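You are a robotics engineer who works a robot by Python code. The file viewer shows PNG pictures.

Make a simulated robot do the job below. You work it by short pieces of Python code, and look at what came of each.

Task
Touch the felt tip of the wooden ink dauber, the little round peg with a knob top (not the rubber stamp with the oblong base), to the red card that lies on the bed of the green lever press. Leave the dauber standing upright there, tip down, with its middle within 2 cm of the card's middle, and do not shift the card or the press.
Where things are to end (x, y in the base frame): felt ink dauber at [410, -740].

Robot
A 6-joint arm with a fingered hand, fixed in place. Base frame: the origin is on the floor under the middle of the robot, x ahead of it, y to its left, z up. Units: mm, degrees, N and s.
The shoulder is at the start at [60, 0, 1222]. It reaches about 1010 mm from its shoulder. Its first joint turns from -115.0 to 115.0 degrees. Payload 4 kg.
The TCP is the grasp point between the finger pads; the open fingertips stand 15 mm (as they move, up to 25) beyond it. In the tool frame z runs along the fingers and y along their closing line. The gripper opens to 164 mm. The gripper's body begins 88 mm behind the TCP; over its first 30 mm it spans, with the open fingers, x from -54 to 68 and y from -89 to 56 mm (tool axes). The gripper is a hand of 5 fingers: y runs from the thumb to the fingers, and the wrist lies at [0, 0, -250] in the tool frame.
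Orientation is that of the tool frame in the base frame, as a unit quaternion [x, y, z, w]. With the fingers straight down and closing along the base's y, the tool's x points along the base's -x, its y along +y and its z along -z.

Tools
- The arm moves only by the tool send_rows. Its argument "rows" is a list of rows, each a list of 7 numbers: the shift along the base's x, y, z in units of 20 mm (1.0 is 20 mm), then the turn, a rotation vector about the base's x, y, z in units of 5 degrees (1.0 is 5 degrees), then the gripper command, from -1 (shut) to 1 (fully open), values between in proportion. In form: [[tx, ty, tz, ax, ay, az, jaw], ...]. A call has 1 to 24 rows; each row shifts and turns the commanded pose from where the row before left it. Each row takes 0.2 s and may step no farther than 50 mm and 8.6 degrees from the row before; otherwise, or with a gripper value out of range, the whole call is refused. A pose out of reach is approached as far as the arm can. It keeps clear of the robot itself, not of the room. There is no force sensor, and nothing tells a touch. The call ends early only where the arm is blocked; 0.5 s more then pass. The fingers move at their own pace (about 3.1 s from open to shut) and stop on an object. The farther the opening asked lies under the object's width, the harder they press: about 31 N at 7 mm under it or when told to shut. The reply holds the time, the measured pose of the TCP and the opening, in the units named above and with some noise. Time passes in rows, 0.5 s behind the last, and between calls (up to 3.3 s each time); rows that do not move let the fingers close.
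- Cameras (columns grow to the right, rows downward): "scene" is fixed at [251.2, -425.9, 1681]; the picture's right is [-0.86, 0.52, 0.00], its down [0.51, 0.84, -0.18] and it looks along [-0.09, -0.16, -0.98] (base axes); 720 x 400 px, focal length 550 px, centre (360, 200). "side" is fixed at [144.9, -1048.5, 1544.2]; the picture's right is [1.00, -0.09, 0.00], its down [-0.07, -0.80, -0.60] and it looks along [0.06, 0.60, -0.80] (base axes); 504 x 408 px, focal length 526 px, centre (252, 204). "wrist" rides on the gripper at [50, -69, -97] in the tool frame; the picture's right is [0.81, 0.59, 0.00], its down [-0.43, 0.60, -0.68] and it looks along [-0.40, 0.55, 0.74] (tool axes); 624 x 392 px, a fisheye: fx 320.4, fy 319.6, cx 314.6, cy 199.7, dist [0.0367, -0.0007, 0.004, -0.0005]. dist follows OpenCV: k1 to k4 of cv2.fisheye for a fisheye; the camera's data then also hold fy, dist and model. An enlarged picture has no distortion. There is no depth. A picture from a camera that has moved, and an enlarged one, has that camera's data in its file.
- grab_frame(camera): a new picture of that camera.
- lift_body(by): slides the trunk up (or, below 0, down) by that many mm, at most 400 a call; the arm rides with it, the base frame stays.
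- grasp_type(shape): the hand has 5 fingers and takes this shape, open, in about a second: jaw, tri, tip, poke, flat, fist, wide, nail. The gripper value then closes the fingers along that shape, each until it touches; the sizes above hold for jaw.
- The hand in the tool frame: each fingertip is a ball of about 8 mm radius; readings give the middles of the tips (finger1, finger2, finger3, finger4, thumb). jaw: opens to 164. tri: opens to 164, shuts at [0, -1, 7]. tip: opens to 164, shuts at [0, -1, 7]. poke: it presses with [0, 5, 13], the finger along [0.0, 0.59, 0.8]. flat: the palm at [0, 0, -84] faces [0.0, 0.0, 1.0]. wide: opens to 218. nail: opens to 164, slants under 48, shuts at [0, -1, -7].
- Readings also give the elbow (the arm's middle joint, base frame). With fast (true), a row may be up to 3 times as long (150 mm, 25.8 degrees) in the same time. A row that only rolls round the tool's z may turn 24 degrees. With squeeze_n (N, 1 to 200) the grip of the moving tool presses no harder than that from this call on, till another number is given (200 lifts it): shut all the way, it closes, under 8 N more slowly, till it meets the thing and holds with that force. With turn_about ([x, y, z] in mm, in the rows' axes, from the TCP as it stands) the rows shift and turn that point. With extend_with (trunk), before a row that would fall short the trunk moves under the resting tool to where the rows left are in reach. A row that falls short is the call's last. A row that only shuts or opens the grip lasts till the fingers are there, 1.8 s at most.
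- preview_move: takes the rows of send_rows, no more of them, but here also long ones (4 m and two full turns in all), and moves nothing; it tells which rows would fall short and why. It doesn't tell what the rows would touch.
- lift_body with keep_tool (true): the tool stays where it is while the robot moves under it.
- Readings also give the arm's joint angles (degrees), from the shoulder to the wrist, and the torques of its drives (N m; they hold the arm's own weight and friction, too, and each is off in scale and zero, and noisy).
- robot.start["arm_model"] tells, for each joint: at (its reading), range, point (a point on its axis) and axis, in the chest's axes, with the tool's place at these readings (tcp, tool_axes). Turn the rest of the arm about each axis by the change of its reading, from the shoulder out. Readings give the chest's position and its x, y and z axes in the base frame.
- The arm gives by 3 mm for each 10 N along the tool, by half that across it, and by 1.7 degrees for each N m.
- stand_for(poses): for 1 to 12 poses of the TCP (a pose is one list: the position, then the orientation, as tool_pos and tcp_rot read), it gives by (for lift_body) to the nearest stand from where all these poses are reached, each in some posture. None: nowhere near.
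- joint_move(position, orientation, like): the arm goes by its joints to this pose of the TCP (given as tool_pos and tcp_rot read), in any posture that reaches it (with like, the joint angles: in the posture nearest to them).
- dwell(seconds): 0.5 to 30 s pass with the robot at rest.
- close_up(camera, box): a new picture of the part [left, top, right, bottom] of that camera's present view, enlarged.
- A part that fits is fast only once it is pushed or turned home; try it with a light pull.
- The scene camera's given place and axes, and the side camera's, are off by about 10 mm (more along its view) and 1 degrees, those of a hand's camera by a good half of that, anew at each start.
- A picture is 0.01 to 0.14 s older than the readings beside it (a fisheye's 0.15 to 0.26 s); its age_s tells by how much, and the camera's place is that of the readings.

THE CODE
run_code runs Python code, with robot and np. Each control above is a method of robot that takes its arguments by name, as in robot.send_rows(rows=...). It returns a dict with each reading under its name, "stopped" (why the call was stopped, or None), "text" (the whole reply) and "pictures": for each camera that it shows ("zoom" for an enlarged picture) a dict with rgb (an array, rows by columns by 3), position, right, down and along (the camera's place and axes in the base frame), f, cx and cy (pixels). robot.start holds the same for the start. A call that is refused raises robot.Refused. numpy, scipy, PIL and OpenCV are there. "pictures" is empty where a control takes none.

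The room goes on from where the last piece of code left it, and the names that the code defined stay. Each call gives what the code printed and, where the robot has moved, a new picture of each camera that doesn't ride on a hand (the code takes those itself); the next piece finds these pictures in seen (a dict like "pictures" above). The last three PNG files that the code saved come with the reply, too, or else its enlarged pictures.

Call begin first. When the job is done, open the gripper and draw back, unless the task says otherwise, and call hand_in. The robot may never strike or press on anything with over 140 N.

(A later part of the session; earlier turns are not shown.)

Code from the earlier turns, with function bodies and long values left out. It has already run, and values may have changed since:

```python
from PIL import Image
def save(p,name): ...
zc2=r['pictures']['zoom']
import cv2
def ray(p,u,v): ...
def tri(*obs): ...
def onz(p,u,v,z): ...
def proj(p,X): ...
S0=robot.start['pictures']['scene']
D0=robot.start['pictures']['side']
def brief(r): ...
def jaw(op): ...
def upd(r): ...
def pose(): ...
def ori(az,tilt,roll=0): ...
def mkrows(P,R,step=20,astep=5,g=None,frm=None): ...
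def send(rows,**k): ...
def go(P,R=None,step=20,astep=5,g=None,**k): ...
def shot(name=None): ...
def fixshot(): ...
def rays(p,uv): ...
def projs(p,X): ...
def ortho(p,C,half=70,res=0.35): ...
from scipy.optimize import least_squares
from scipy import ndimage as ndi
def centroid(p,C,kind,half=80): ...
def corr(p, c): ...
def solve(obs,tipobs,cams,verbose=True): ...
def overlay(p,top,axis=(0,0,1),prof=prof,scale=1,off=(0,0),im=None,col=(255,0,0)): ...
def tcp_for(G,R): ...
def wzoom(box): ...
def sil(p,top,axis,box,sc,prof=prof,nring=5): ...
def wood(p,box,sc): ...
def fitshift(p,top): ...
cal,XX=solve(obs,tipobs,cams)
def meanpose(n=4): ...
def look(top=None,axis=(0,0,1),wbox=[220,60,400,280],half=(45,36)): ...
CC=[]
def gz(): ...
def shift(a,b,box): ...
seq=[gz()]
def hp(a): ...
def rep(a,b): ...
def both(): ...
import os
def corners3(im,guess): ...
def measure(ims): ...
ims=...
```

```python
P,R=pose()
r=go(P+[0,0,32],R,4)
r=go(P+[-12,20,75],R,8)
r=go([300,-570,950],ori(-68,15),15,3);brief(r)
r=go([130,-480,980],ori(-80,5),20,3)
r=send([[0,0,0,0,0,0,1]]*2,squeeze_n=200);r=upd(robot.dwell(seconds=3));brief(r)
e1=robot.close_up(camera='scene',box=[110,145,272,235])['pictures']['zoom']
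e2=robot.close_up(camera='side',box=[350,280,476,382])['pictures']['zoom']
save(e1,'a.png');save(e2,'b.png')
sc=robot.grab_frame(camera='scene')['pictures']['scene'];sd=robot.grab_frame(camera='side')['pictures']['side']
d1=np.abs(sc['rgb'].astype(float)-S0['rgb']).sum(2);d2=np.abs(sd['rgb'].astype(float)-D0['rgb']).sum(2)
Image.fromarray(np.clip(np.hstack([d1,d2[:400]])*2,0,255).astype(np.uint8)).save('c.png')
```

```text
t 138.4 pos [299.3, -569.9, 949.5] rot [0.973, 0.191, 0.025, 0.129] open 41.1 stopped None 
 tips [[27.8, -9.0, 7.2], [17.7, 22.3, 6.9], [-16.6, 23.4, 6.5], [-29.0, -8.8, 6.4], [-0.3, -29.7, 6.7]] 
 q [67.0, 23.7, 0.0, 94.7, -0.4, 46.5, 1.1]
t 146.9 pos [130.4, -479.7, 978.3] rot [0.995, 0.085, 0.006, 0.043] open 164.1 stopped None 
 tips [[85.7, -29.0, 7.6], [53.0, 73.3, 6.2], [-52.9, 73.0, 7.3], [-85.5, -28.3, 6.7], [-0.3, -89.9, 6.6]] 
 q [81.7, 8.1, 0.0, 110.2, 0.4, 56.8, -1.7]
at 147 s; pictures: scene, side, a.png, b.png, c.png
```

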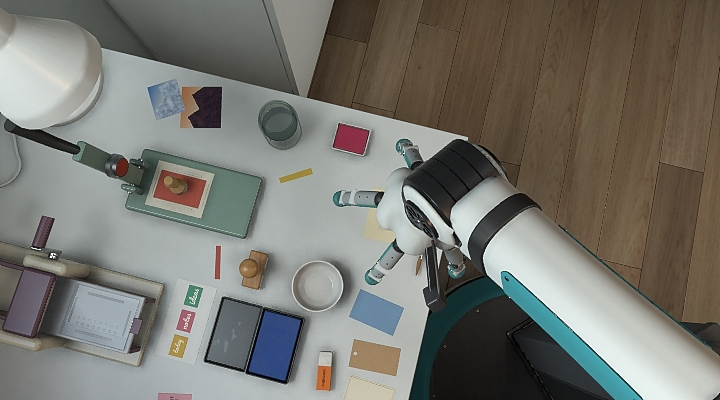

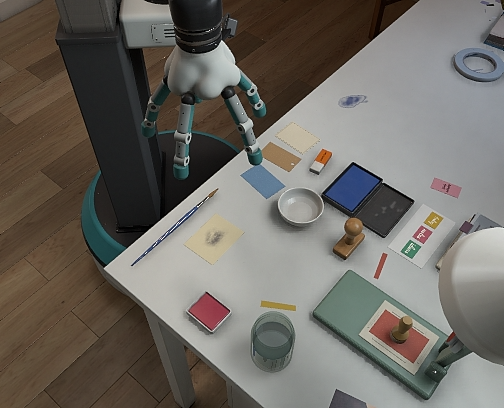

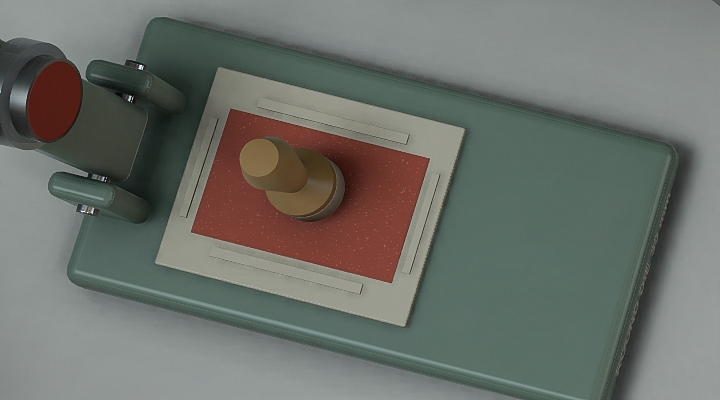

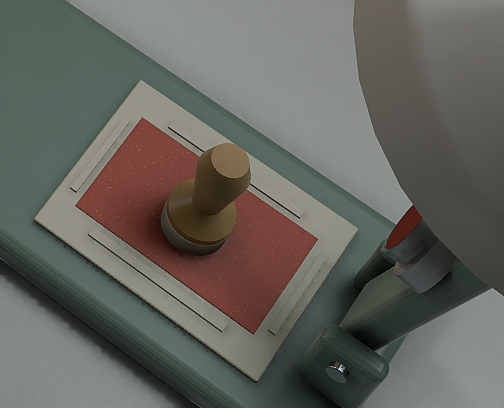

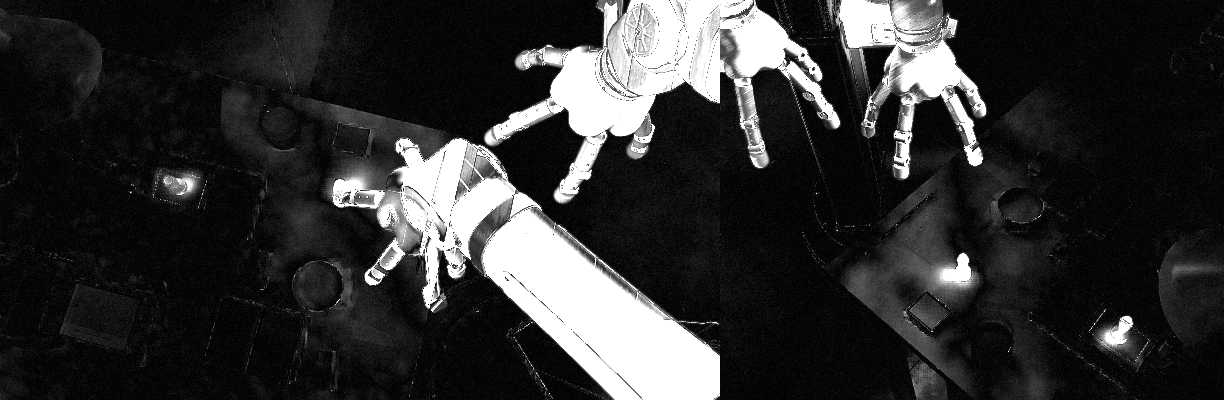

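```python
top,e=tri((corr(e1,cal[0]),259,157),(corr(e2,cal[1]),230,161));print('top',top,e,'offset from card middle',(top-np.mean(CC,0)).round(1))
def sh(a,b,box): return np.array(shift(hp(a['rgb']),hp(b['rgb']),box),float)
print('px at 0.39 mm/px: card corners',sh(zc2,e1,(222,100,240,118)),sh(zc2,e1,(418,150,436,168)),sh(zc2,e1,(383,272,400,290)),sh(zc2,e1,(184,222,200,240)))
print('press',sh(zc2,e1,(40,50,190,230)),sh(zc2,e1,(620,130,690,220)))
```

```text
top [ 406.7 -735.9  821.9] [0.3, 0.3] offset from card middle [-1.7 -1.  59.5]
px at 0.39 mm/px: card corners [0.77 0.21 0.92] [0.75 0.11 0.95] [0.75 0.12 0.94] [0.8  0.11 0.94]
press [ 0.01 -0.    0.99] [ 0.01 -0.02  0.97]
at 147 s; pictures: none, as the robot has not moved
```

Request:
hand_in()

```text
Handed in.
```

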